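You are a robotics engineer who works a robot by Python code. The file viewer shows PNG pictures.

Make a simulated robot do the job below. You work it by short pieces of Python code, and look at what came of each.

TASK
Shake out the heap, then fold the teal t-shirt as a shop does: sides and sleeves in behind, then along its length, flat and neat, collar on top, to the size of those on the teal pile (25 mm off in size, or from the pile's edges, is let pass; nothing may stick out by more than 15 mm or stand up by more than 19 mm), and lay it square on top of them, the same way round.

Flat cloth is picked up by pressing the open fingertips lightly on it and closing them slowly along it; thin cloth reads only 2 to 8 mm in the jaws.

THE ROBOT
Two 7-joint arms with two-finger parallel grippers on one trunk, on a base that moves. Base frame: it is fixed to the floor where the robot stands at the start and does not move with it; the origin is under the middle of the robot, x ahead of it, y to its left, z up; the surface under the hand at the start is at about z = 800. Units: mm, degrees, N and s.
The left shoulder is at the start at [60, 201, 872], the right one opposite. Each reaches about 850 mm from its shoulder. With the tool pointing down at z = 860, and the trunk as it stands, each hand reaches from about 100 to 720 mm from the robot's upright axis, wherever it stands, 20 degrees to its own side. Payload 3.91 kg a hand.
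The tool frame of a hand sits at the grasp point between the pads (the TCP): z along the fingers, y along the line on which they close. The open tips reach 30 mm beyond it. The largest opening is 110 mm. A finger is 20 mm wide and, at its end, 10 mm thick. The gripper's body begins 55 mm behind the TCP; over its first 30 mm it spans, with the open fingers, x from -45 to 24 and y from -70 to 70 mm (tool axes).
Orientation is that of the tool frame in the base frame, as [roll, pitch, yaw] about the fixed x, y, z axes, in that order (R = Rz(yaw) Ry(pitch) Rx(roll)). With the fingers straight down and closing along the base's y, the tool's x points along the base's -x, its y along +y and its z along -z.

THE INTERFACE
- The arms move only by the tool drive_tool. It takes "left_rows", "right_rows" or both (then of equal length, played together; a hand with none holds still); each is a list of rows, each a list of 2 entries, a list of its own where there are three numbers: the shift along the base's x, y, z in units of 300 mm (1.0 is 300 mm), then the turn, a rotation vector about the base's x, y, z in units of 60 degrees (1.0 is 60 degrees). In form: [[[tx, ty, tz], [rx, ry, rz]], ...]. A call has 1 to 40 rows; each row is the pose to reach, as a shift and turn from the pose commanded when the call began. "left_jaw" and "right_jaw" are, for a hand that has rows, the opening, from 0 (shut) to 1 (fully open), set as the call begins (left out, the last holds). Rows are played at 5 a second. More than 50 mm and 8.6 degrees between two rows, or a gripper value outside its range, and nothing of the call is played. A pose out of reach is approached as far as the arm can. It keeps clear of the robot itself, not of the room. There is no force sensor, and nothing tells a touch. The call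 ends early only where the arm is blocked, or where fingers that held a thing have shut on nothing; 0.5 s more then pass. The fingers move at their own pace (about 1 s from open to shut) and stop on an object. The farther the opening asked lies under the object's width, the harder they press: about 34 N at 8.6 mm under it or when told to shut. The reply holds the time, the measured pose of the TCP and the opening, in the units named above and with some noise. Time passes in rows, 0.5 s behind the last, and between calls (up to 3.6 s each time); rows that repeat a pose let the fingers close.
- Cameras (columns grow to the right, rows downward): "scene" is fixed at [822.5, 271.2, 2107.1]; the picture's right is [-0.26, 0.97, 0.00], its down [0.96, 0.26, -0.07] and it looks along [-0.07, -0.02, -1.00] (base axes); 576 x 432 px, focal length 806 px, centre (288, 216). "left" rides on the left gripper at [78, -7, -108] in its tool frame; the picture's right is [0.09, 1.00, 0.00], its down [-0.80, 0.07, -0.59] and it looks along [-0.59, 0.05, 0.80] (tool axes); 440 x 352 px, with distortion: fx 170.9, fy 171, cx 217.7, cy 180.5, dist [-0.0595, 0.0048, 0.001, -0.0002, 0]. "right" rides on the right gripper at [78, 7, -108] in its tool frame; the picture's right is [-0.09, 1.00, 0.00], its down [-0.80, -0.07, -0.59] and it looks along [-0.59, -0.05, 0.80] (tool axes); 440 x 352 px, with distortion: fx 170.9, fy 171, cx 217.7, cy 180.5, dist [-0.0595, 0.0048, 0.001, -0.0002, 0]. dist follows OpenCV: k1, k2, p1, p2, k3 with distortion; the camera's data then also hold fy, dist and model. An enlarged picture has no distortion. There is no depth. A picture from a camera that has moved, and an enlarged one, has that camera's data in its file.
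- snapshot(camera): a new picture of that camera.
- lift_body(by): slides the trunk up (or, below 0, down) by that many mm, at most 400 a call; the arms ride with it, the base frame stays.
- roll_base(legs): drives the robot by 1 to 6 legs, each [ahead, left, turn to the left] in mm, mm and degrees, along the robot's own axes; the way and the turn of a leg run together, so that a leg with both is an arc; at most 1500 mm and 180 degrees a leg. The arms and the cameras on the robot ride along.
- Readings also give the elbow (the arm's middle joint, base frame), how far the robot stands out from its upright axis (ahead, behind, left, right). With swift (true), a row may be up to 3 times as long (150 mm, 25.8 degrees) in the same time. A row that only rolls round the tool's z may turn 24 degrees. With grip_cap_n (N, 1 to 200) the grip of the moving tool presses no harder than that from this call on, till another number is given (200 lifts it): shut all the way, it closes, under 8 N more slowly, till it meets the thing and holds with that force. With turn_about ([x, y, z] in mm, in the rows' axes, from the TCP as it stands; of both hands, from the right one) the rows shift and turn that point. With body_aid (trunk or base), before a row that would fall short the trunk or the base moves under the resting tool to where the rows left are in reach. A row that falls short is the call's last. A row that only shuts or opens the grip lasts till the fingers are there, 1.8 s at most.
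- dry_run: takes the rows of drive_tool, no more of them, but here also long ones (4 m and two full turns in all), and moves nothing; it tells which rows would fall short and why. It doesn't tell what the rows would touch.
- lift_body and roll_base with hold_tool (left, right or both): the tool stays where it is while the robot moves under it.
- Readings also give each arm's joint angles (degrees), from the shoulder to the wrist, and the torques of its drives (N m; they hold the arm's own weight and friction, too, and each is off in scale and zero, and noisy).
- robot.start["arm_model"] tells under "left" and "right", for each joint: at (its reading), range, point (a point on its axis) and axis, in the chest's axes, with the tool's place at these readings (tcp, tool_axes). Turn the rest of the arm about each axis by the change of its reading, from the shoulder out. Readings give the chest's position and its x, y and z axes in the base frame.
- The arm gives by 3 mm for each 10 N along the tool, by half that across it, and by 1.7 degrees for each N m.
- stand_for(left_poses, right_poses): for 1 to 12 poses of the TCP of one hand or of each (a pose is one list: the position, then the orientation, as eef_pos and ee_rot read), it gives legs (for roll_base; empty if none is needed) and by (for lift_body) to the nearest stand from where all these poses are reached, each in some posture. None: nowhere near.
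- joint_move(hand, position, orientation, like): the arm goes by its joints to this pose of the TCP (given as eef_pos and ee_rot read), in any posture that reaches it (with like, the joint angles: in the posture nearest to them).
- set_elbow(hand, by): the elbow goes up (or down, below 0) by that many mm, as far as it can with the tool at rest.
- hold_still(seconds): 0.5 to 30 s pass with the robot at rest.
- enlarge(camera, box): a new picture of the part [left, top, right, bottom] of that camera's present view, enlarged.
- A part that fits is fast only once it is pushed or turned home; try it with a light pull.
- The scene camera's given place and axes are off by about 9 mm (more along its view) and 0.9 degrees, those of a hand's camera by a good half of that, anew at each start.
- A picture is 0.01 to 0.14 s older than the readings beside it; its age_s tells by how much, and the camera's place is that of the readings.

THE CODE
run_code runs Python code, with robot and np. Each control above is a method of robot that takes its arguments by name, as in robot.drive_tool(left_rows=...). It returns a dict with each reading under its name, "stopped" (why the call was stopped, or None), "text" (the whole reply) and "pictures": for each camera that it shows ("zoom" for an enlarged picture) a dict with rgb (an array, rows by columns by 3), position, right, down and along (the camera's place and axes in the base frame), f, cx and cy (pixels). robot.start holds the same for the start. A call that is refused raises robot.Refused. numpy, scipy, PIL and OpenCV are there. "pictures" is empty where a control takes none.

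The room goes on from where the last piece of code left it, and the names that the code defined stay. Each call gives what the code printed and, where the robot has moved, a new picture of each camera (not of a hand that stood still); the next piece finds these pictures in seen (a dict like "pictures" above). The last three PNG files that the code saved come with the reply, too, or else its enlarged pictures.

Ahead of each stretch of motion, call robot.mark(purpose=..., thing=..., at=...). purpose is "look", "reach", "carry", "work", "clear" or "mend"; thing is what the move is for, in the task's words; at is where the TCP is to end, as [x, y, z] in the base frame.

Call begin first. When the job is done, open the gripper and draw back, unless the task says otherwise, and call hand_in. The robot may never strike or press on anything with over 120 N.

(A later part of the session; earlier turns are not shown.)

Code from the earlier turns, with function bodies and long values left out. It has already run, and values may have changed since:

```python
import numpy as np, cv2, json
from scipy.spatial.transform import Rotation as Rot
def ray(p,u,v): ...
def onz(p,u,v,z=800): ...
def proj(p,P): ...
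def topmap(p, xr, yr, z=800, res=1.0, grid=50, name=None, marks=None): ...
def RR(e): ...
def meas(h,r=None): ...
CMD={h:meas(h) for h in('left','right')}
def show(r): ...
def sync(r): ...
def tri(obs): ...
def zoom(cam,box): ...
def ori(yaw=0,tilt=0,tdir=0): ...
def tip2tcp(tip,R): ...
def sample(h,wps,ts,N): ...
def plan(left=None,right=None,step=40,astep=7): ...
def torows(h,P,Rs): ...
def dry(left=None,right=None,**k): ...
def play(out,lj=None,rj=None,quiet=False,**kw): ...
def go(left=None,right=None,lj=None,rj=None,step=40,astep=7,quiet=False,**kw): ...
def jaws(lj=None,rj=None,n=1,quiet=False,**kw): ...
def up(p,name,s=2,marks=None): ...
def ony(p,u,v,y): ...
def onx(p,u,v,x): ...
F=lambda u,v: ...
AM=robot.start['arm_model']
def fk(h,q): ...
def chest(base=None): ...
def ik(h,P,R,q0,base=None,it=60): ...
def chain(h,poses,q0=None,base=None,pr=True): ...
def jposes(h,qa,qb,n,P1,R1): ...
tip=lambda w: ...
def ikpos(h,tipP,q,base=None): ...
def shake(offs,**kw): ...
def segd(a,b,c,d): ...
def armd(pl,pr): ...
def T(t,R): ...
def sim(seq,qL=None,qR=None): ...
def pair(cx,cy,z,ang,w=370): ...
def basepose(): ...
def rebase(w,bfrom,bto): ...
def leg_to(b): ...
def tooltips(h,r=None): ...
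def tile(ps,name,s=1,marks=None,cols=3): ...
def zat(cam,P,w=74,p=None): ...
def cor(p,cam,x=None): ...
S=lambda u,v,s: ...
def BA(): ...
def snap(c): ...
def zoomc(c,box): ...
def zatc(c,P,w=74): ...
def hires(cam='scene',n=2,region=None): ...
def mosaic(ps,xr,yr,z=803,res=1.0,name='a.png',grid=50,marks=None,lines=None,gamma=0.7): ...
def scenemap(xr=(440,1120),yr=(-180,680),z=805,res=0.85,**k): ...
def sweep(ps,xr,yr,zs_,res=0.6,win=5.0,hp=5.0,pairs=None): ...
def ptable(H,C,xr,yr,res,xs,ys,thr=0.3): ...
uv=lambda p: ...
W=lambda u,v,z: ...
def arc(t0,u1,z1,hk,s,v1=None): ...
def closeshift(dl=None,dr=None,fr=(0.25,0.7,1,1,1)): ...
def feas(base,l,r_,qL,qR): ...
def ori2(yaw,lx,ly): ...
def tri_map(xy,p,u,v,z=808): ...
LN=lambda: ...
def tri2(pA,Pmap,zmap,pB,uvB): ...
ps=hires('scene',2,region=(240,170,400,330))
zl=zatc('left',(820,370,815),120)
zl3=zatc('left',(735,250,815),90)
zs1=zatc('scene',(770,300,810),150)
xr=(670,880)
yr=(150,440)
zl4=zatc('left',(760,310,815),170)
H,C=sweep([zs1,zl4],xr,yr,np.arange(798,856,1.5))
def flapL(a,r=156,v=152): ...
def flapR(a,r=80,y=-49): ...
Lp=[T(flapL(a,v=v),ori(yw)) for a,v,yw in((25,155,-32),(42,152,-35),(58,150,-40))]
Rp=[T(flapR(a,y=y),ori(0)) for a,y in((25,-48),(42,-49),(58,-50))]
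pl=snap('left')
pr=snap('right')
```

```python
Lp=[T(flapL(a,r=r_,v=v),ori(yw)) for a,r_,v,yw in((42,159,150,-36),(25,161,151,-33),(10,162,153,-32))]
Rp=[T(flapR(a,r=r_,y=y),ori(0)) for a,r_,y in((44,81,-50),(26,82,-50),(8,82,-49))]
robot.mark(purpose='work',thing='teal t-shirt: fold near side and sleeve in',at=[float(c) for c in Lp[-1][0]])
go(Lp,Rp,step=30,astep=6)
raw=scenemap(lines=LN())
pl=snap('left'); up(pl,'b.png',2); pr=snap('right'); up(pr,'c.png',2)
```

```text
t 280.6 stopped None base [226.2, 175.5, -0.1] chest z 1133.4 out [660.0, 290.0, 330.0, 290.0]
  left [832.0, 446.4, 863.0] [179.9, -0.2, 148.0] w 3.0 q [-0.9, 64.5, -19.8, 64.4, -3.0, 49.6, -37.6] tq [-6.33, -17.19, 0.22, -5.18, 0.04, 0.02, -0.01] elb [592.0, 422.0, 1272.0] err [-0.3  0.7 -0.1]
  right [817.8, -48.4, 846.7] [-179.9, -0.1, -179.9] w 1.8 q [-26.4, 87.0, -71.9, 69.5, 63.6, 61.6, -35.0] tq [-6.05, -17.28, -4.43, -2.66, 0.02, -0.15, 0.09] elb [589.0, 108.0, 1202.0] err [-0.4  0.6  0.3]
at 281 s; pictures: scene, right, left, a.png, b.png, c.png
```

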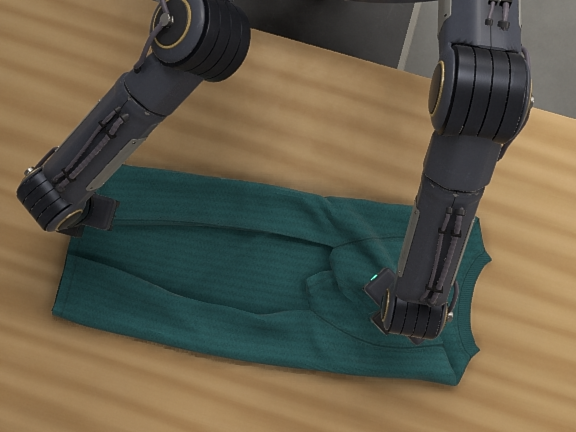

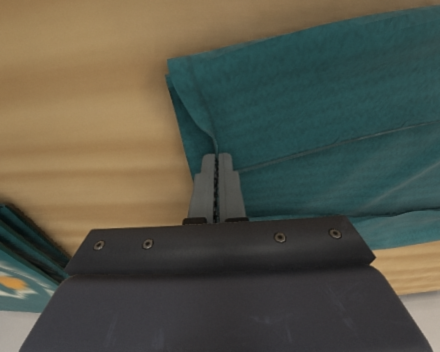

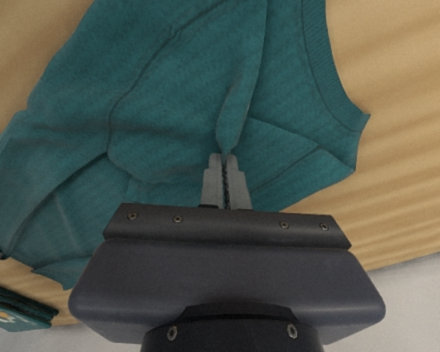

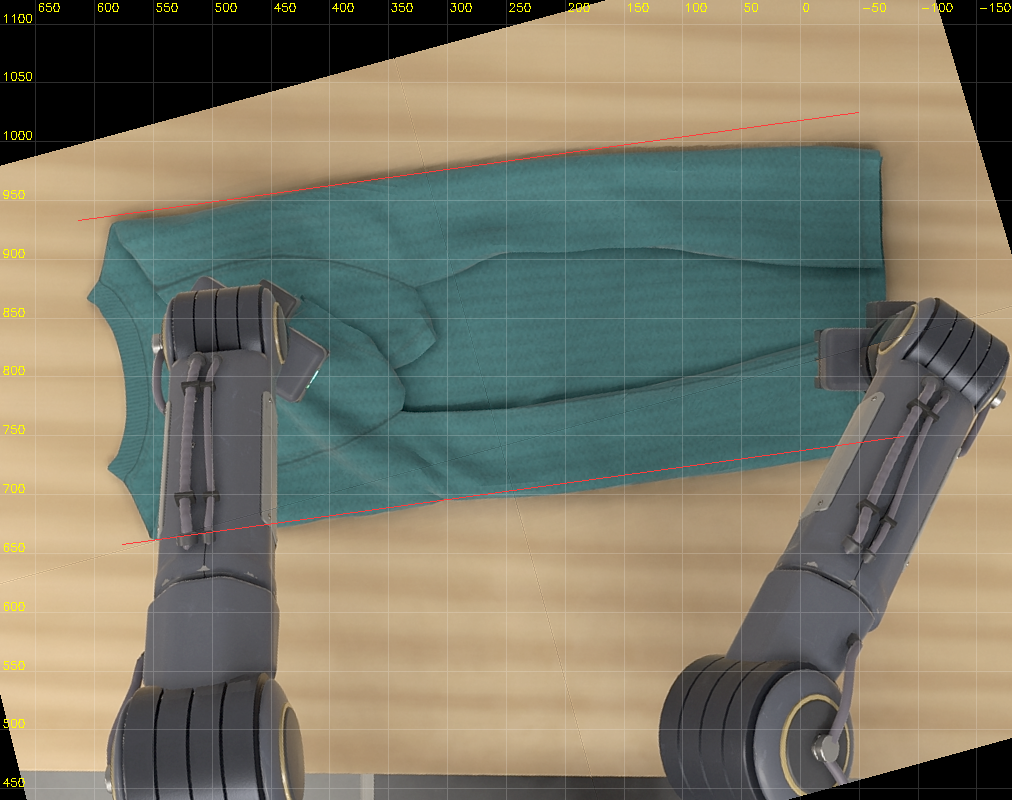

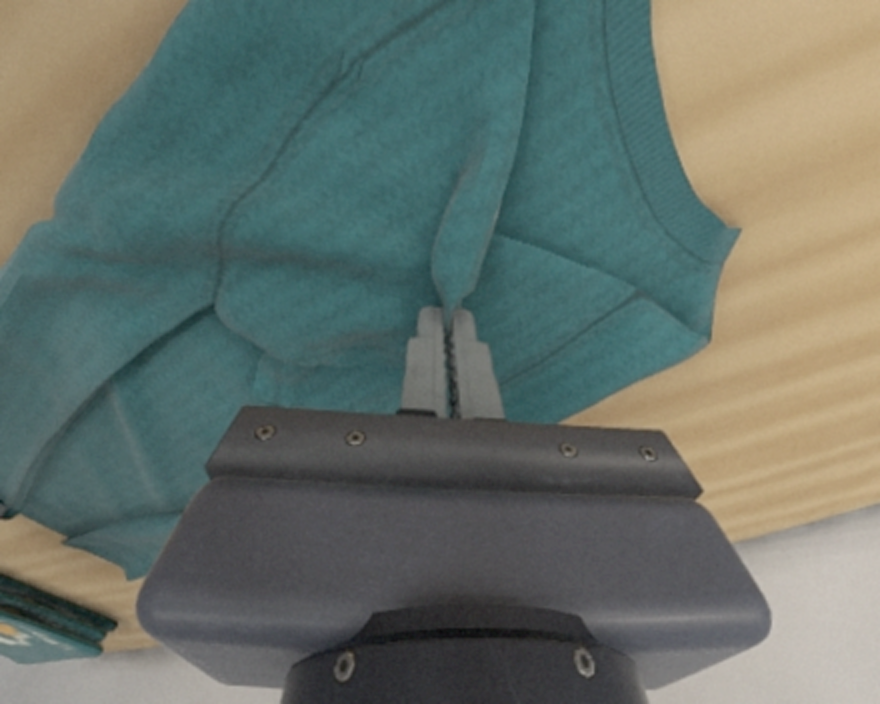

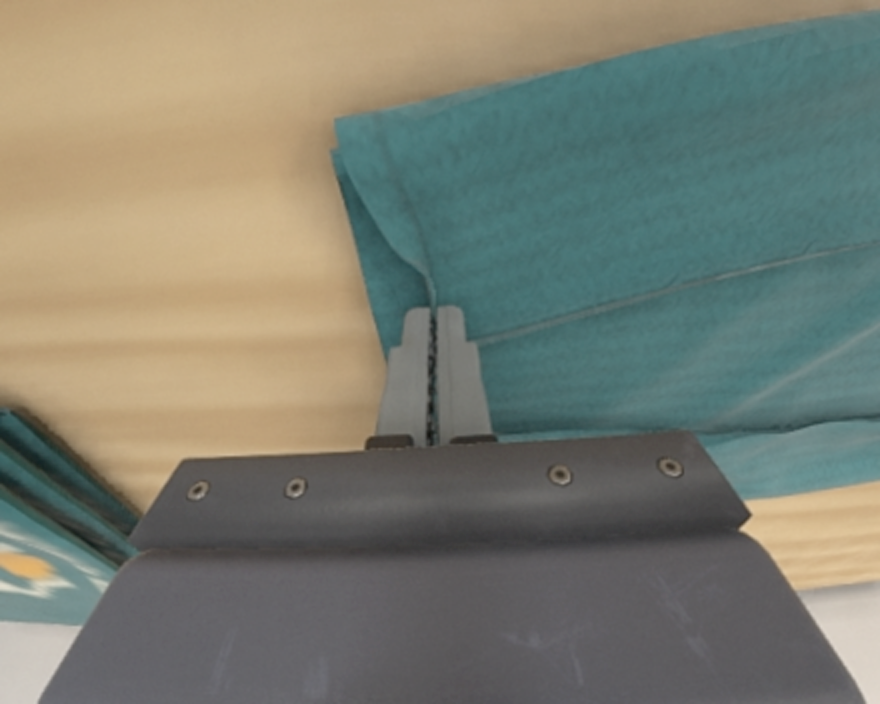

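```python
RL=ori(-32); R1=ori(0); dL=np.array([0.53,0.85,0])
go([T(W(16,158,821),RL)],[T((818,-48,812),R1)],step=8,quiet=True)
robot.mark(purpose='clear',thing='teal t-shirt: near sleeve and hem corner',at=[860,490,900])
out={'left':(np.array([CMD['left'][0]+dL*12*f for f in (0.2,0.6,1)]),Rot.concatenate([RL]*3)),
     'right':(np.array([CMD['right'][0]+np.array([0,-12*f,0]) for f in (0.2,0.6,1)]),Rot.concatenate([R1]*3))}
play(out,0.25,0.25,quiet=True)
tl=tip(CMD['left'])
go([T(tl+dL*42+[0,0,-1],RL),T(tl+dL*55+[0,0,30],RL),T((830,540,930),ori(-40))],[T((818,-96,811),R1),T((816,-106,840),R1),T((790,-135,900),R1)],step=[12,20,35])
raw=scenemap(lines=LN())
pl=snap('left'); up(pl,'b.png',2); pr=snap('right'); up(pr,'c.png',2)
```

```text
t 285.2 stopped None base [226.2, 175.5, -0.1] chest z 1132.3 out [660.0, 290.0, 430.0, 360.0]
  left [830.3, 540.4, 960.4] [-180.0, 0.0, 140.1] w 26.9 q [6.3, 53.7, -17.8, 59.2, -5.6, 62.6, -53.9] tq [-6.05, -17.16, 0.18, -5.54, 0.04, 0.11, 0.01] elb [558.0, 473.0, 1310.0] err [0.3 0.4 0.4]
  right [789.2, -133.9, 930.3] [-179.9, 0.0, -179.9] w 27.8 q [-24.4, 75.8, -78.3, 76.5, 59.4, 67.3, -46.0] tq [-5.25, -15.11, -4.81, -3.58, -0.19, 0.05, 0.13] elb [585.0, 72.0, 1257.0] err [-0.8  1.1  0.3]
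at 285 s; pictures: scene, right, left, a.png, b.png, c.png
```

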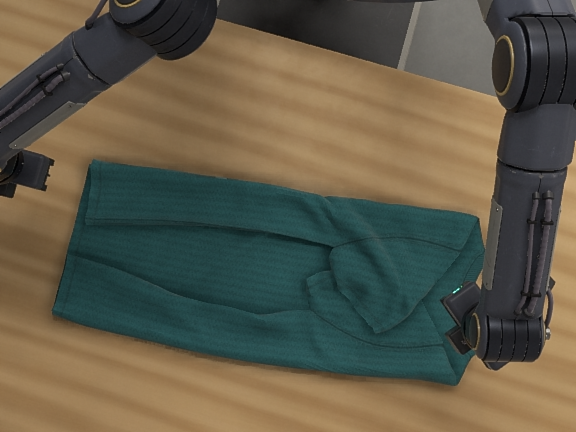

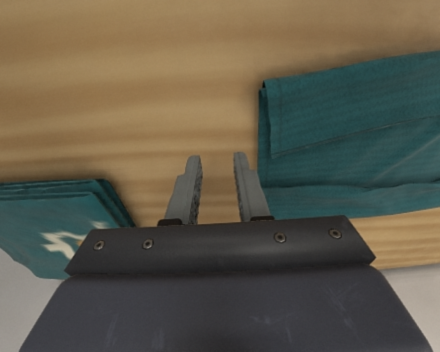

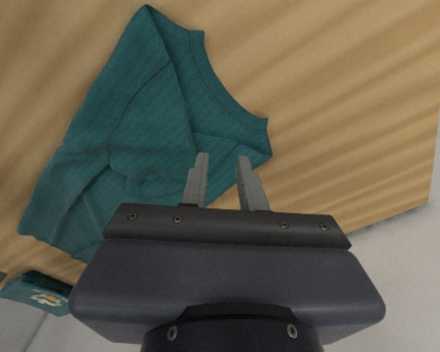

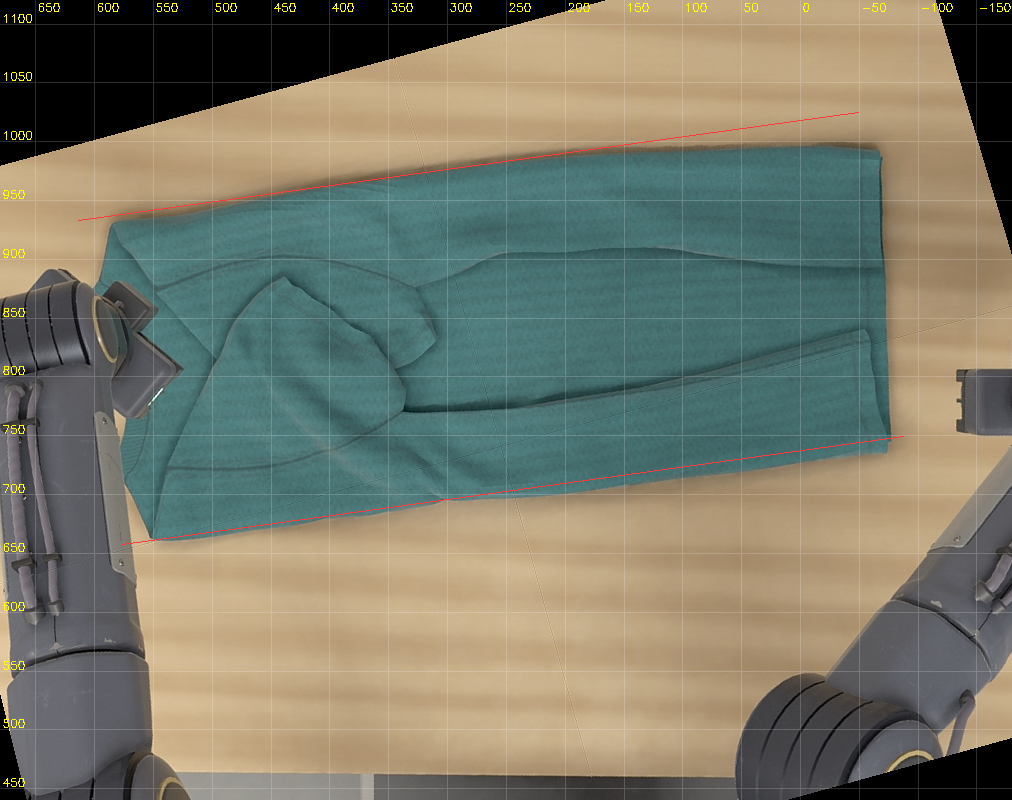

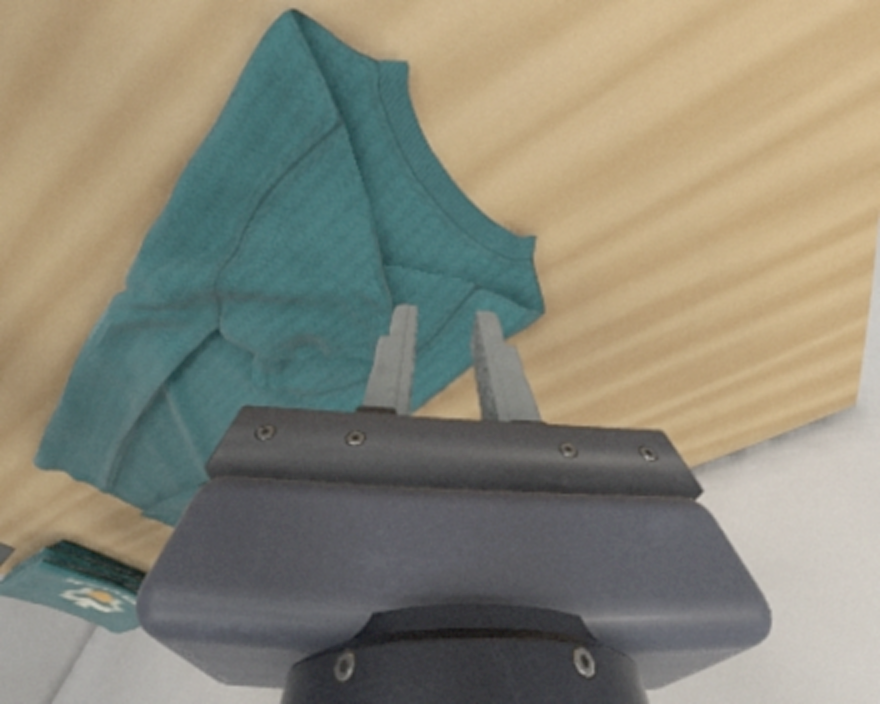

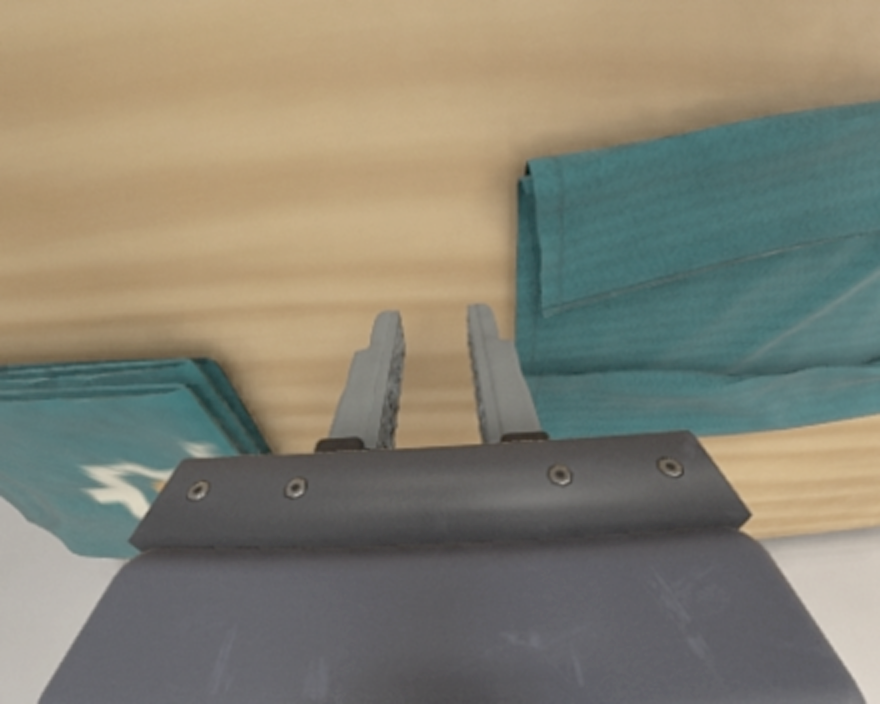

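```python
zsA=hires('scene',2,region=(270,170,490,390))
zlA=hires('left',2,region=(30,0,290,208))
def multi(psA,psB,xr,yr,zs_,res=0.6):
    best=None
    for a in psA:
        for b in psB:
            ma=topmap(a,xr,yr,815,4,grid=0)[...,1]>3; mb=topmap(b,xr,yr,815,4,grid=0)[...,1]>3
            if (ma&mb).mean()<0.03: continue
            H,C=sweep([a,b],xr,yr,zs_,res=res,win=7)
            if best is None: best=[H,C]
            else: m=C>best[1]; best[0][m]=H[m]; best[1][m]=C[m]
    return best
xr=(650,980);yr=(200,600)
H,C=multi(zsA,zlA,xr,yr,np.arange(799,846,2.),res=0.8)
ptable(H,C,xr,yr,0.8,range(960,655,-15),range(570,205,-18),thr=0.35)
mosaic(zsA,xr,yr,812,0.42,name='a.png',grid=50)
zl=zatc('left',(800,370,815),90); up(zl,'b.png',2)
```

```text
x\y    570   552   534   516   498   480   462   444   426   408   390   372   354   336   318   300   282   264   246   228   210
 960     .     .     .     .     .   803   803   803   805     .     .     .     .     .     .     .     .     .     .     .     .
 945     .   813     .     .     .   809   813   819     .     .     .     .     .     .     .     .     .     .     .     .     .
 930   819   815     .     .   819   819   819   821   841     .     .     .     .     .     .     .     .     .     .     .     .
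 915   821     .     .     .   821   813   845     .   843     .     .     .   809     .     .     .     .     .     .     .     .
 900   817   815     .   811   811   809     .     .   845     .   809   809   809     .     .     .     .     .     .     .     .
 885   811   811   811   809   809   809     .     .     .   809   809   809     .   835     .     .     .     .     .     .     .
 870     .   811   811   811   809     .     .   815   815   815   811     .     .   809   807     .     .     .     .     .     .
 855     .     .   809   811   811   843     .   815   815   815   815   815   813   839   839   811   803     .     .   807     .
 840     .     .   809   811   813   821   821   819   817   821   815   815   815     .   841   825   813   835   821   813     .
 825     .     .   809   811   813   825   823   821   819     .     .     .     .     .   809   823   813   813   811   823     .
 810     .     .     .   811   813   825   825   821   815   829   817     .   823     .   807   819   817   821   821   831     .
 795     .     .   807   811   813   845   841   813     .   829   833   833   823   817   821   837   831   817   803   807   837
 780     .     .     .   811   811     .   843   835   829   829   827   831   817   817   843   845   845   837   827   813   803
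 765     .     .   811   811     .     .   835     .   843   833   827   821   813   815   841   831   819   819   809   803   801
 750     .   805   811   811     .     .     .     .     .     .   825   825   823   821   823   821   817   807   803   805   799
 735   805   807   813     .   799     .     .   799   799   801   817   817   829   829   827   823   821   807   803   805   803
 720     .   811   813     .     .     .     .     .   799   801   799     .   809   809   829   827   827   823   811   805   841
 705     .   813   813   799   799   801   801   803   807     .   799   803     .   809     .   803   799   841   837     .   815
 690     .   813   811   799   799   799   803   799   799     .     .   805   803   801   801   845   841   837   833   825   817
 675     .   813   803   799   799   799   799   799   799   801     .   799     .   799   799   799   835   825   821   817   809
 660     .   807   799   799   799   799   799   799   799   799   799   799   845   799   799   827   825   823     .     .     .
at 285 s; pictures: a.png, b.png
```

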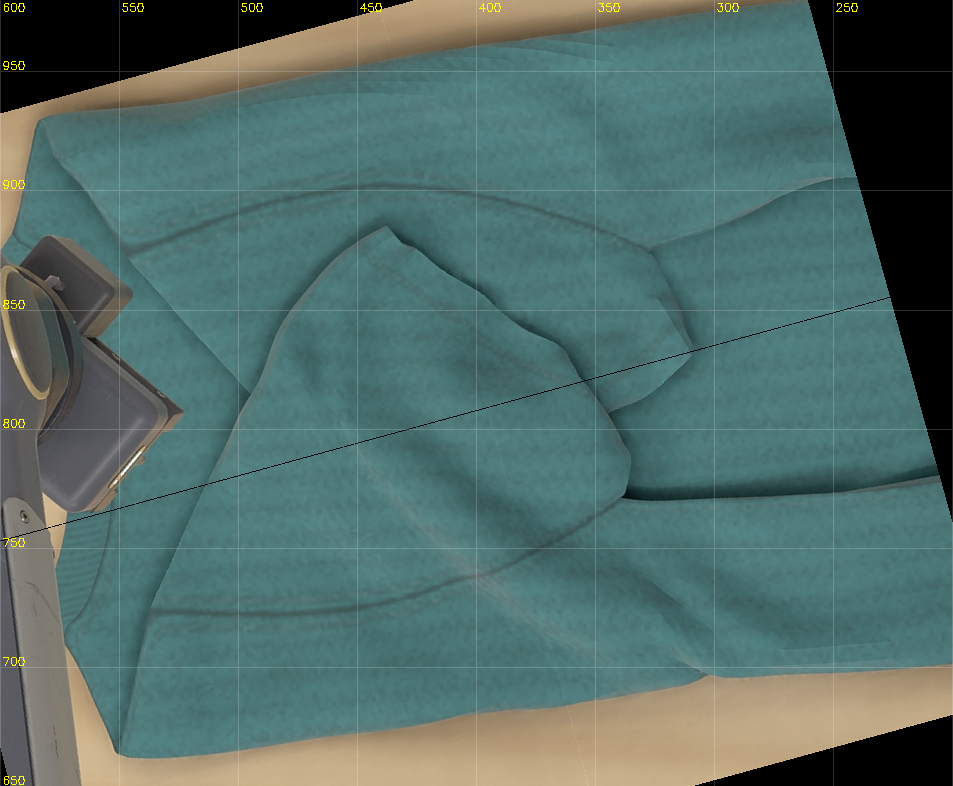

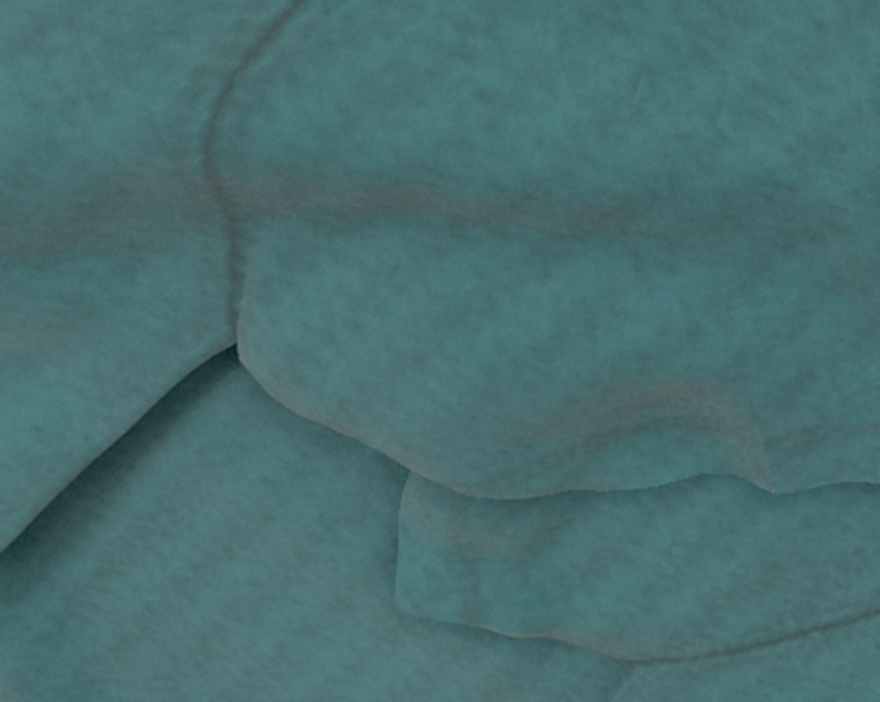

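```python
B0=basepose(); B1=np.array([335,240,-40.]); B2=np.array([335,545,-40.])
curL=CMD['left']; curR=CMD['right']
def ride(w,b0,b1):
    Rz=Rot.from_euler('z',b1[2]-b0[2],degrees=True); p=Rz.apply(w[0]-np.r_[b0[:2],0])+np.r_[b1[:2],0]; return (p,Rz*w[1])
seq=[(B0+(B1-B0)*f,ride(curL,B0,B0+(B1-B0)*f),curR) for f in (0.33,0.66,1)]
yw=7.9
def pair(v,z,lr=10,ll=0,u=95): return T(W(u,v,z),ori(yw,ll,yw)),T(W(-u,v,z),ori(yw,lr,yw))
seq+=[(B1,T((960,-57,860),ori(2)),T((770,-63,860),ori(2,10,2))),(B1,T((960,-57,800),ori(2)),T((770,-63,800),ori(2,10,2)))]
seq+=[(B1,)+pair(v,z) for v,z in((655,815),(560,905),(460,1000),(360,1085))]
seq+=[(B1+(B2-B1)*f,)+pair(360,1085) for f in(.33,.66,1)]
seq+=[(B2,)+pair(v,z) for v,z in((300,1072),(200,978),(120,900),(60,820),(30,800))]
qq=sim(seq)
print(AM['left']['range'],AM['right']['range'])
```

```text
L [933. 414. 930.] [  7.  55. -18.  58.  -5.  63. -54.] e0/0 | R [ 790. -135.  900.] [-30.  73. -63.  70.  44.  62. -38.] e0/0 | d 367
L [1001.  277.  930.] [  7.  55. -18.  58.  -6.  63. -54.] e0/0 | R [ 790. -135.  900.] [-34.  74. -52.  65.  34.  61. -34.] e0/0 | d 342
L [1032.  132.  930.] [  7.  55. -18.  58.  -6.  63. -54.] e0/0 | R [ 790. -135.  900.] [-38.  76. -42.  58.  25.  63. -31.] e0/0 | d 314
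L [960. -57. 860.] [-10.  78. -29.  39.  10.  66.  41.] e0/0 | R [770. -63. 860.] [-45.  71. -34.  81.  29.  36. -35.] e0/0 | d 168
L [960. -57. 800.] [ -7.  84. -26.  35.   6.  63.  43.] e0/0 | R [770. -63. 800.] [-40.  77. -29.  79.  27.  30. -35.] e0/0 | d 175
L [979. -41. 815.] [ -4.  82. -24.  35.   4.  64.  47.] e0/0 | R [791. -67. 815.] [-38.  77. -27.  73.  22.  34. -36.] e0/0 | d 183
L [966.  53. 905.] [ -7.  58. -25.  65.   2.  57.  40.] e0/0 | R [778.  27. 905.] [-53.  66. -29.  83.  20.  39. -25.] e0/0 | d 180
L [ 952.  152. 1000.] [ -8.  38. -29.  80.  -2.  60.  34.] e0/0 | R [ 764.  126. 1000.] [-67.  58. -29.  82.  14.  49.  -9.] e0/0 | d 162
L [ 938.  251. 1085.] [ -8.  22. -34.  85.  -7.  69.  27.] e0/0 | R [ 750.  225. 1085.] [-75.  55. -23.  73.   7.  63.   8.] e0/0 | d 130
L [ 938.  251. 1085.] [-14.  31. -31.  76.  -4.  72.  36.] e0/0 | R [ 750.  225. 1085.] [-65.  48. -21.  79.   2.  60.  -1.] e0/0 | d 150
L [ 938.  251. 1085.] [-17.  43. -28.  61.  -1.  78.  44.] e0/0 | R [ 750.  225. 1085.] [-53.  44. -20.  81.  -0.  60. -11.] e0/0 | d 165
L [ 938.  251. 1085.] [-17.  60. -25.  33.   2.  90.  51.] e0/0 | R [ 750.  225. 1085.] [-41.  43. -20.  76.  -0.  62. -23.] e0/0 | d 179
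L [ 930.  311. 1072.] [-18.  49. -27.  56.  -0.  79.  48.] e0/0 | R [ 742.  285. 1072.] [-48.  43. -20.  83.  -1.  58. -15.] e0/0 | d 174
L [917. 410. 978.] [-14.  41. -28.  83.  -2.  56.  41.] e0/0 | R [728. 384. 978.] [-56.  51. -17.  94.  -1.  41.  -3.] e0/0 | d 182
L [906. 489. 900.] [ -4.  42. -28.  97.  -2.  39.  33.] e0/0 | R [717. 463. 900.] [-62.  62. -13.  95.  -2.  30.   7.] e0/0 | d 180
L [897. 549. 820.] [  8.  47. -25. 102.  -0.  26.  24.] e0/0 | R [709. 523. 820.] [-66.  75. -11.  91.  -2.  22.  16.] e0/0 | d 147
L [893. 578. 800.] [ 13.  48. -24. 103.  -1.  22.  21.] e0/0 | R [705. 552. 800.] [-69.  79.  -9.  88.  -5.  22.  22.] e0/0 | d 132
[[-129.0, 129.0], [-84.0, 118.0], [-147.0, 147.0], [2.0, 152.0], [-164.0, 164.0], [-115.0, 115.0], [-172.0, 172.0]] [[-129.0, 129.0], [-84.0, 118.0], [-147.0, 147.0], [2.0, 152.0], [-164.0, 164.0], [-115.0, 115.0], [-172.0, 172.0]]
at 285 s; pictures: none, as the robot has not moved
```

```python
robot.mark(purpose='reach',thing='teal t-shirt: hem',at=[960,-57,890])
r=robot.roll_base(legs=[leg_to((335,250,-40))],hold_tool='right'); sync(r); show(r)
RLh=ori(2); RRh=ori(2,10,2)
r=dry([T((960,-57,862),RLh)],[T((770,-63,862),RRh)])
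assert 'every row' in r['text']
go([T((960,-57,862),RLh)],[T((770,-63,862),RRh)],lj=0.4,rj=0.4)
pl=snap('left'); pr=snap('right')
mosaic([pr],(700,900),(-130,70),808,0.3,name='b.png',grid=25)
mosaic([pl],(850,1050),(-130,70),808,0.3,name='c.png',grid=25)
raw=scenemap(lines=LN())
```

```text
t 291.2 stopped None base [339.0, 248.7, -39.8] chest z 1133.3 out [660.0, 290.0, 430.0, 300.0]
  left [1034.8, 148.3, 960.1] [-179.9, -0.1, 100.5] w 26.9 q [6.1, 53.8, -17.8, 59.4, -5.6, 62.5, -53.7] tq [-5.59, -17.67, 0.22, -5.4, 0.05, 0.02, -0.06] elb [782.0, 270.0, 1311.0] err [0. 0. 0.]
  right [793.6, -130.9, 930.4] [180.0, 0.0, -179.7] w 27.8 q [-45.5, 86.8, -69.9, 58.5, 55.7, 71.9, -44.5] tq [-5.5, -17.58, -4.08, -4.08, -0.09, 0.01, 0.04] elb [578.0, 77.0, 1234.0] err [0. 0. 0.]
12 rows: every row is in reach
t 294.0 stopped None base [338.9, 248.7, -39.8] chest z 1133.1 out [730.0, 290.0, 290.0, 300.0]
  left [959.8, -57.4, 892.1] [179.7, -0.1, -177.8] w 44.0 q [-11.8, 79.2, -31.0, 36.8, 11.1, 68.1, 42.3] tq [-6.75, -20.03, -0.54, -5.54, 0.11, -0.05, -0.07] elb [736.0, 129.0, 1216.0] err [-0.2 -0.4  0.1]
  right [765.0, -62.8, 891.3] [-179.7, 9.9, -177.9] w 43.8 q [-57.5, 84.3, -61.9, 82.7, 67.4, 51.5, -57.7] tq [-4.17, -15.62, -4.57, -3.35, -0.07, -0.09, 0.07] elb [557.0, 139.0, 1262.0] err [ 0.2  0.4 -0.2]
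at 294 s; pictures: scene, right, left, b.png, c.png, a.png
```

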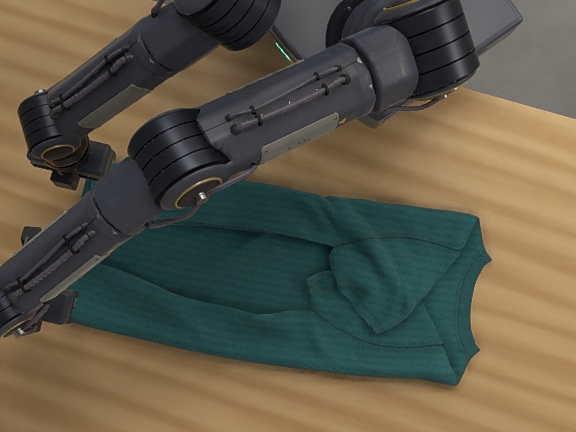

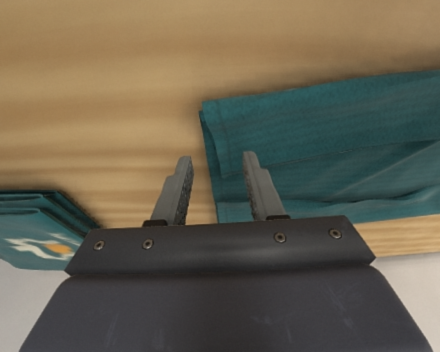

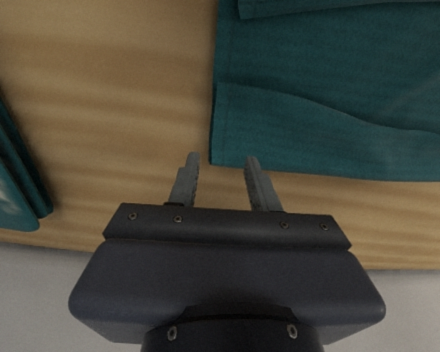

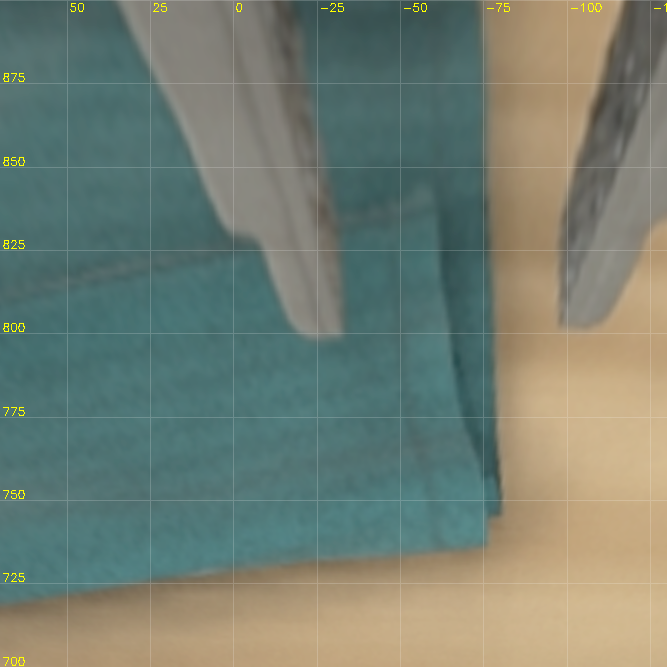

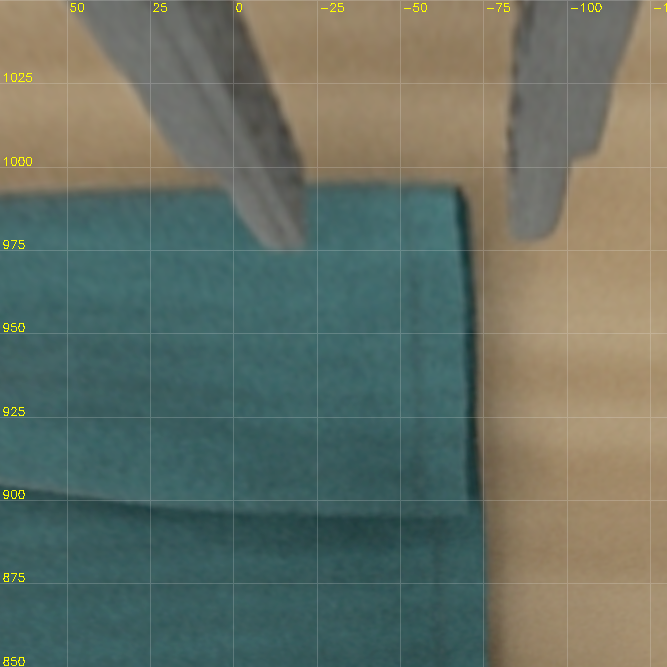

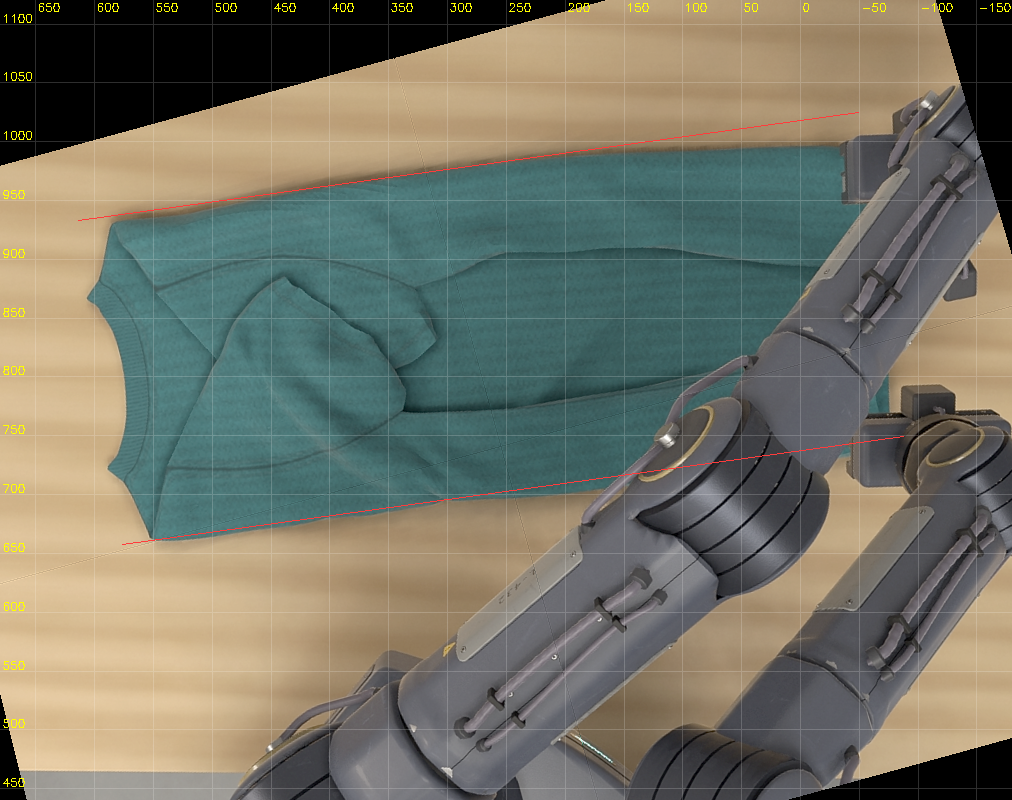

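```python
go([T((959,-57,828),RLh),T((959,-57,800.5),RLh)],[T((772,-63,828),RRh),T((772,-63,802),RRh)],step=[25,12])
nh=np.array([-0.035,1,0])
closeshift(nh*16,nh*16)
zl=zatc('left',tip(CMD['left']),150); up(zl,'b.png',2)
zr=zatc('right',tip(CMD['right']),150); up(zr,'c.png',2)
print(uv(tip(CMD['left'])),uv(tip(CMD['right'])))
```

```text
t 295.0 stopped None base [338.9, 248.7, -39.8] chest z 1133.7 out [730.0, 290.0, 290.0, 300.0]
  left [959.0, -57.5, 833.3] [179.9, 0.0, -178.0] w 44.0 q [-8.9, 85.8, -30.3, 33.2, 11.3, 64.3, 42.4] tq [-5.55, -17.31, -0.7, -4.7, 0.04, 0.1, 0.02] elb [743.0, 125.0, 1175.0] err [ 0.  -0.5  2.8]
  right [766.6, -62.7, 835.0] [-179.9, 9.9, -177.9] w 43.9 q [-53.9, 90.0, -58.3, 80.0, 71.5, 46.9, -59.8] tq [-2.81, -13.4, -2.83, -2.54, -0.15, -0.26, -0.01] elb [572.0, 129.0, 1228.0] err [-0.2  0.5  3.5]
t 296.6 stopped None base [338.9, 248.8, -39.8] chest z 1133.4 out [720.0, 290.0, 290.0, 300.0]
  left [958.6, -40.8, 832.9] [179.6, 0.0, -178.0] w 4.6 q [-9.4, 83.1, -30.3, 39.3, 11.1, 61.2, 40.9] tq [-6.33, -16.91, -0.35, -4.8, 0.27, -0.14, 0.0] elb [743.0, 129.0, 1190.0] err [0.2 0.2 2.4]
  right [766.4, -46.5, 834.8] [179.8, 9.9, -177.8] w 3.2 q [-55.6, 89.9, -57.3, 80.8, 71.4, 46.4, -58.7] tq [-2.42, -12.54, -2.68, -1.73, -0.26, -0.35, 0.02] elb [569.0, 138.0, 1230.0] err [0.2 0.7 3.3]
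[ 74.771664 652.41288 ] [-111.292536  632.73748 ]
at 297 s; pictures: scene, right, left, b.png, c.png
```

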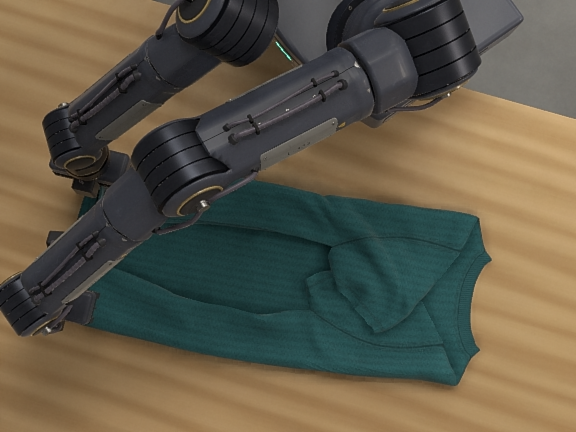

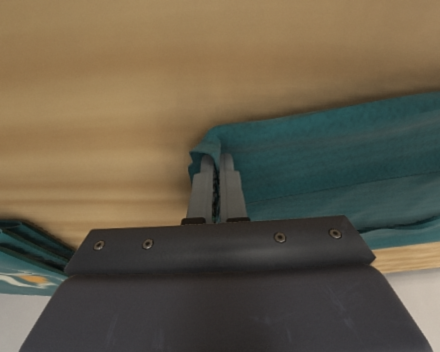

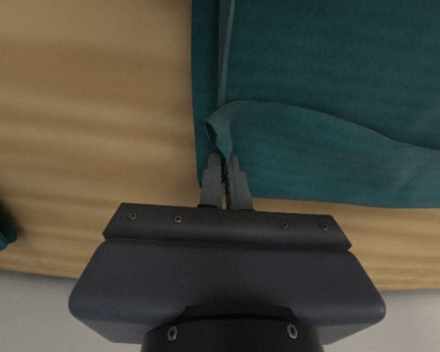

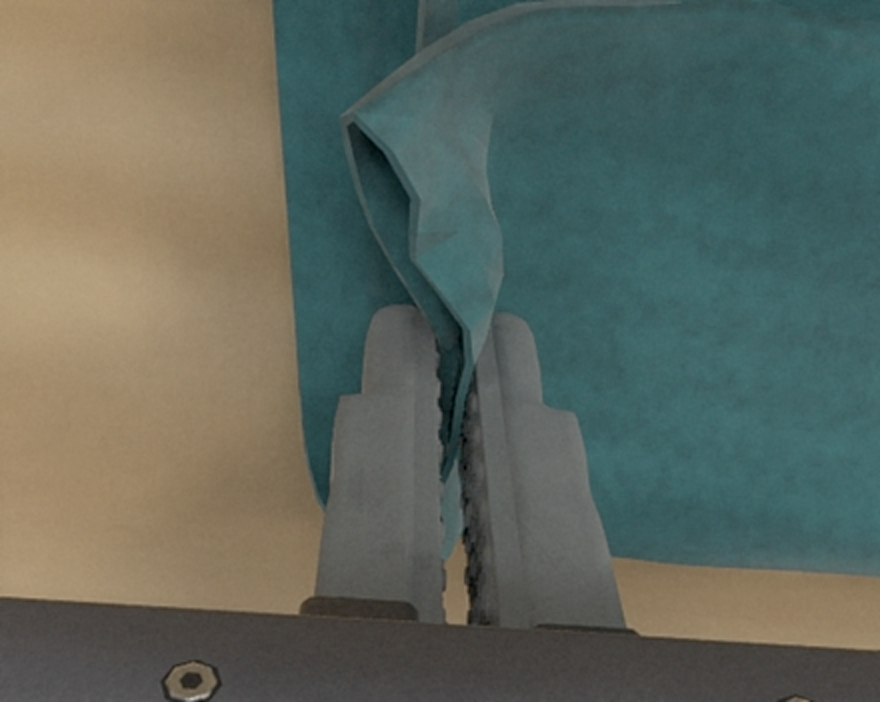

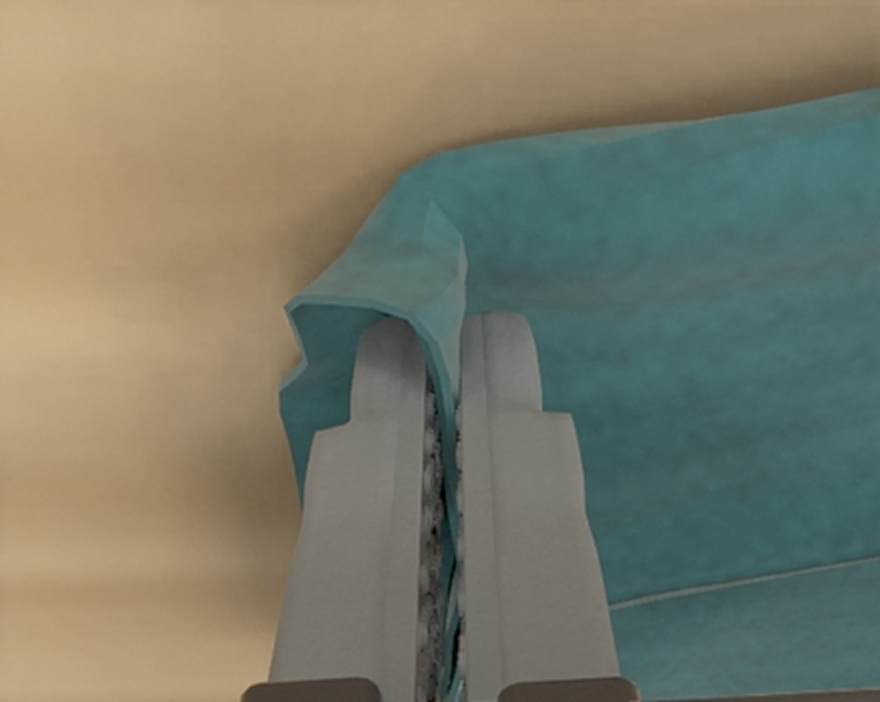

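```python
robot.mark(purpose='mend',thing='teal t-shirt: hem, grip all layers',at=[959,-60,845])
fr=(0.2,0.6,1)
out={h:(np.array([CMD[h][0]-nh*17*f+np.array([0,0,7*min(1,2*f)]) for f in fr]),Rot.concatenate([CMD[h][1]]*3)) for h in('left','right')}
play(out,0.42,0.42,quiet=True)
RLt=ori2(2,0,7); RRt=ori2(2,10,7)
go([T((959,-64,818),RLt)],[T((772,-70,819),RRt)],step=8,astep=4)
pl=snap('left'); pr=snap('right')
zl=zatc('left',(959,-60,805),150); up(zl,'b.png',2)
zr=zatc('right',(772,-66,805),150); up(zr,'c.png',2)
```

```text
t 300.2 stopped None base [338.9, 248.7, -39.8] chest z 1133.3 out [750.0, 290.0, 290.0, 300.0]
  left [959.0, -68.2, 847.2] [172.7, 0.0, -178.0] w 46.1 q [-6.9, 93.8, -33.0, 12.7, 8.3, 81.6, 47.5] tq [-7.19, -20.61, -0.4, -5.7, 0.02, 0.06, -0.08] elb [741.0, 120.0, 1126.0] err [ 0.  -0.5 -0.6]
  right [766.2, -73.6, 848.5] [173.3, 10.2, -178.5] w 46.0 q [-48.8, 85.9, -56.4, 78.3, 70.0, 52.0, -62.7] tq [-4.61, -16.31, -3.79, -3.53, 0.12, 0.02, 0.09] elb [573.0, 94.0, 1243.0] err [-0.6  0.   0.2]
at 300 s; pictures: scene, right, left, b.png, c.png
```

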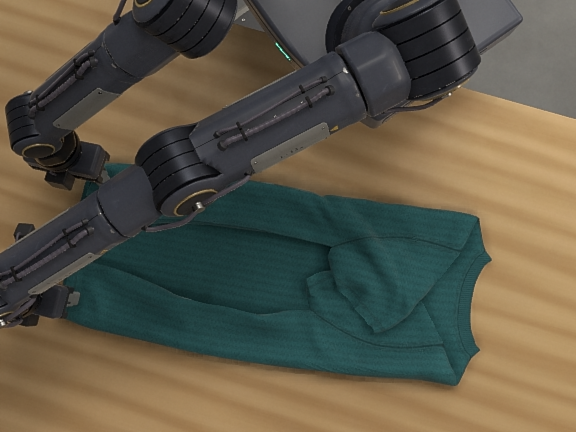

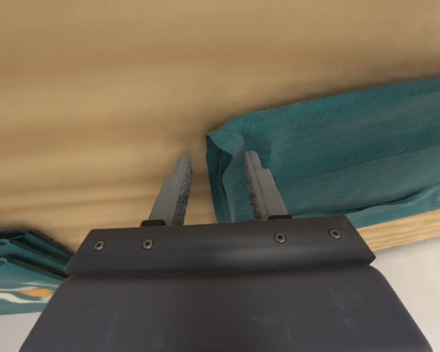

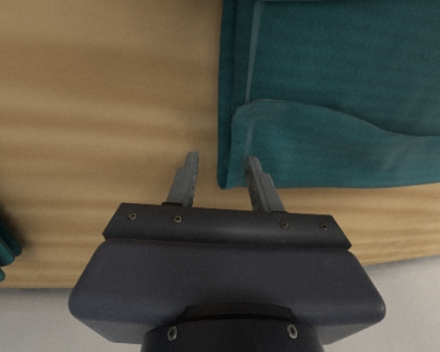

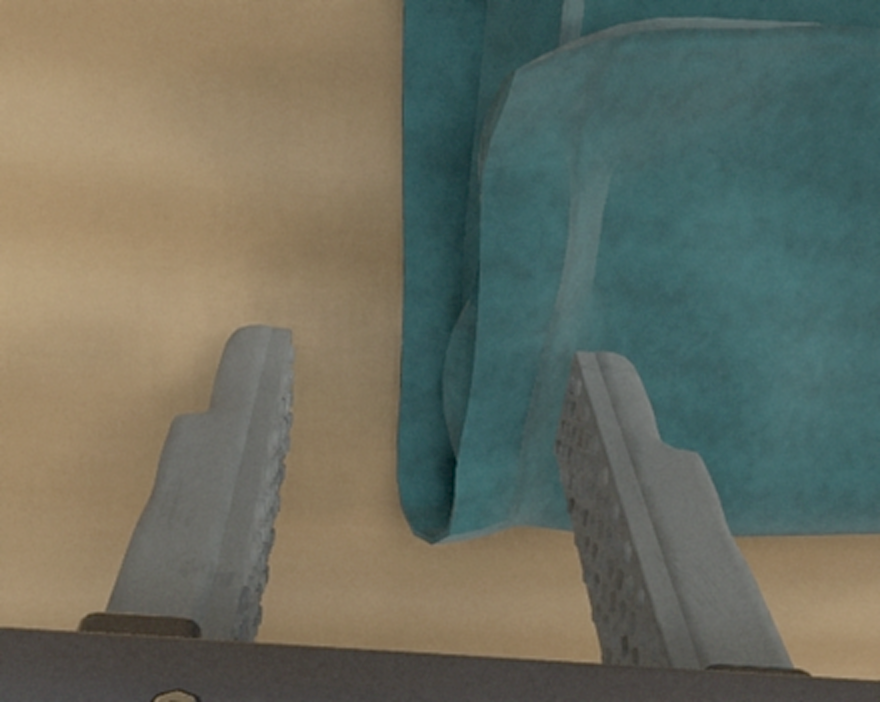

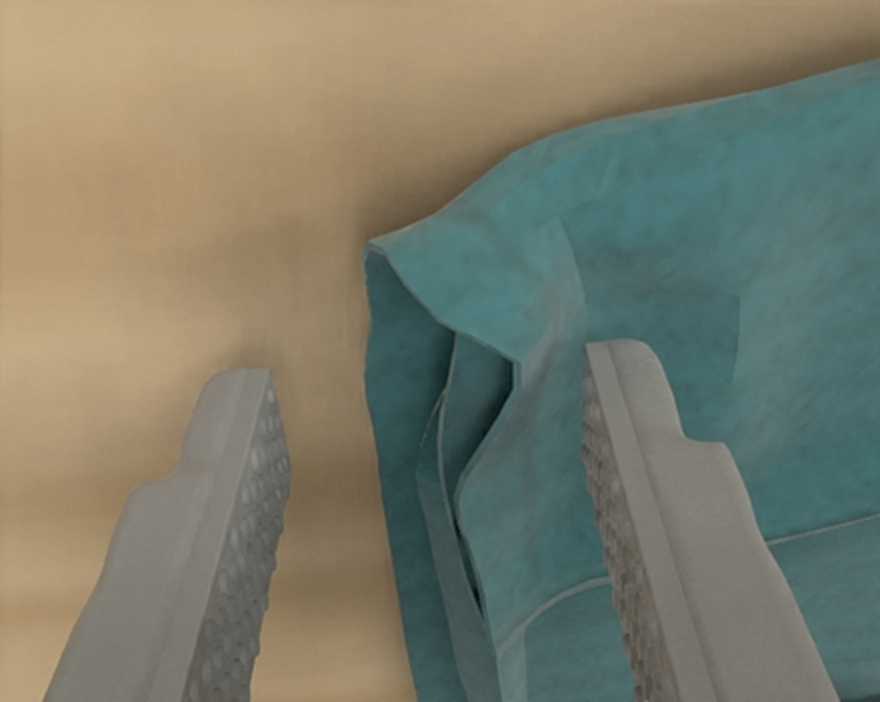

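```python
eL=onz(zl,*S(400,420,2),801); eR=onz(zr,*S(380,470,2),801); print(eL,eR)
RLt=ori2(2,3,7); RRt=ori2(2,4,7)
tl=np.array([958,eL[1]+16,801.0]); tr=np.array([773,eR[1]+16,801.0])
r=dry([T(tl,RLt)],[T(tr,RRt)],step=8)
assert 'every row' in r['text']
go([T(tl+[0,0,9],RLt),T(tl,RLt)],[T(tr+[0,0,9],RRt),T(tr,RRt)],step=[8,8],astep=4)
```

```text
[974.6878282  -65.12858369 801.        ] [800.16999378 -78.50577725 801.        ]
3 rows: every row is in reach
t 301.2 stopped None base [338.9, 248.7, -39.8] chest z 1133.5 out [730.0, 290.0, 290.0, 300.0]
  left [955.3, -52.7, 833.0] [172.9, 3.1, -178.1] w 46.0 q [-11.1, 88.5, -33.9, 30.2, 7.6, 68.8, 46.9] tq [-5.48, -17.2, -0.75, -4.74, 0.02, -0.15, -0.08] elb [731.0, 113.0, 1165.0] err [-1.1  0.1  2.3]
  right [770.6, -66.4, 834.3] [173.4, 3.9, -178.1] w 45.8 q [-48.5, 91.2, -59.3, 70.8, 66.0, 58.5, -54.3] tq [-3.39, -13.99, -2.57, -2.43, 0.1, -0.15, 0.0] elb [581.0, 101.0, 1214.0] err [-0.3 -0.2  3.6]
at 301 s; pictures: scene, right, left
```

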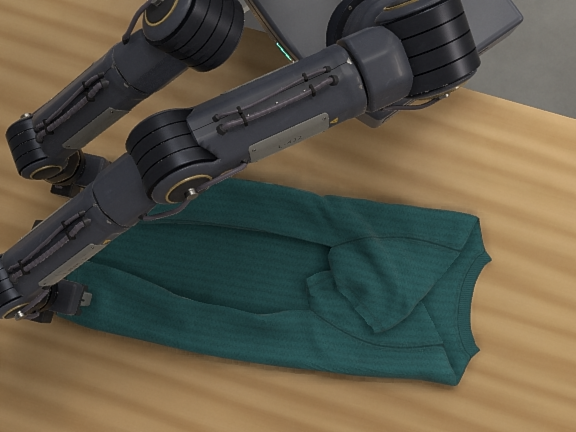

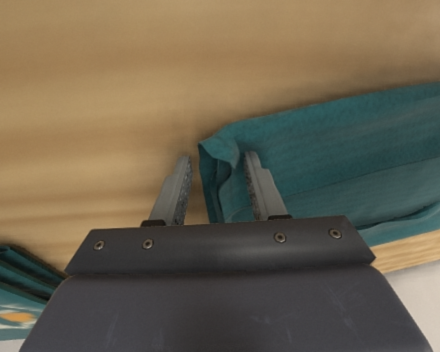

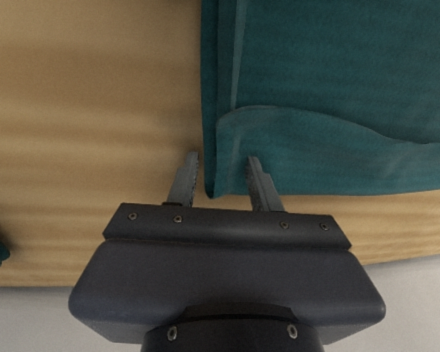

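```python
closeshift(nh*17+[0,0,-1],nh*17+[0,0,-0.5])
zl=zatc('left',tip(CMD['left']),150); up(zl,'b.png',2)
zr=zatc('right',tip(CMD['right']),150); up(zr,'c.png',2)
print(uv(tip(CMD['left'])),uv(tip(CMD['right'])))
```

```text
t 303.5 stopped None base [338.9, 248.7, -39.8] chest z 1133.2 out [720.0, 290.0, 290.0, 300.0]
  left [954.9, -34.8, 832.3] [172.7, 3.2, -178.1] w 5.0 q [-11.9, 85.3, -33.9, 37.6, 7.4, 64.7, 45.5] tq [-5.75, -16.31, -0.55, -4.42, 0.2, -0.43, -0.05] elb [730.0, 115.0, 1183.0] err [-0.9  1.   2.6]
  right [770.8, -49.7, 833.5] [173.2, 4.2, -178.3] w 4.3 q [-50.4, 91.0, -58.2, 72.2, 66.2, 57.4, -53.4] tq [-3.5, -13.19, -2.12, -2.0, -0.25, 0.11, 0.07] elb [579.0, 111.0, 1217.0] err [ 0.5 -0.5  3.3]
[ 74.96177703 643.48306   ] [-110.13189848  631.38950794]
at 304 s; pictures: scene, right, left, b.png, c.png
```

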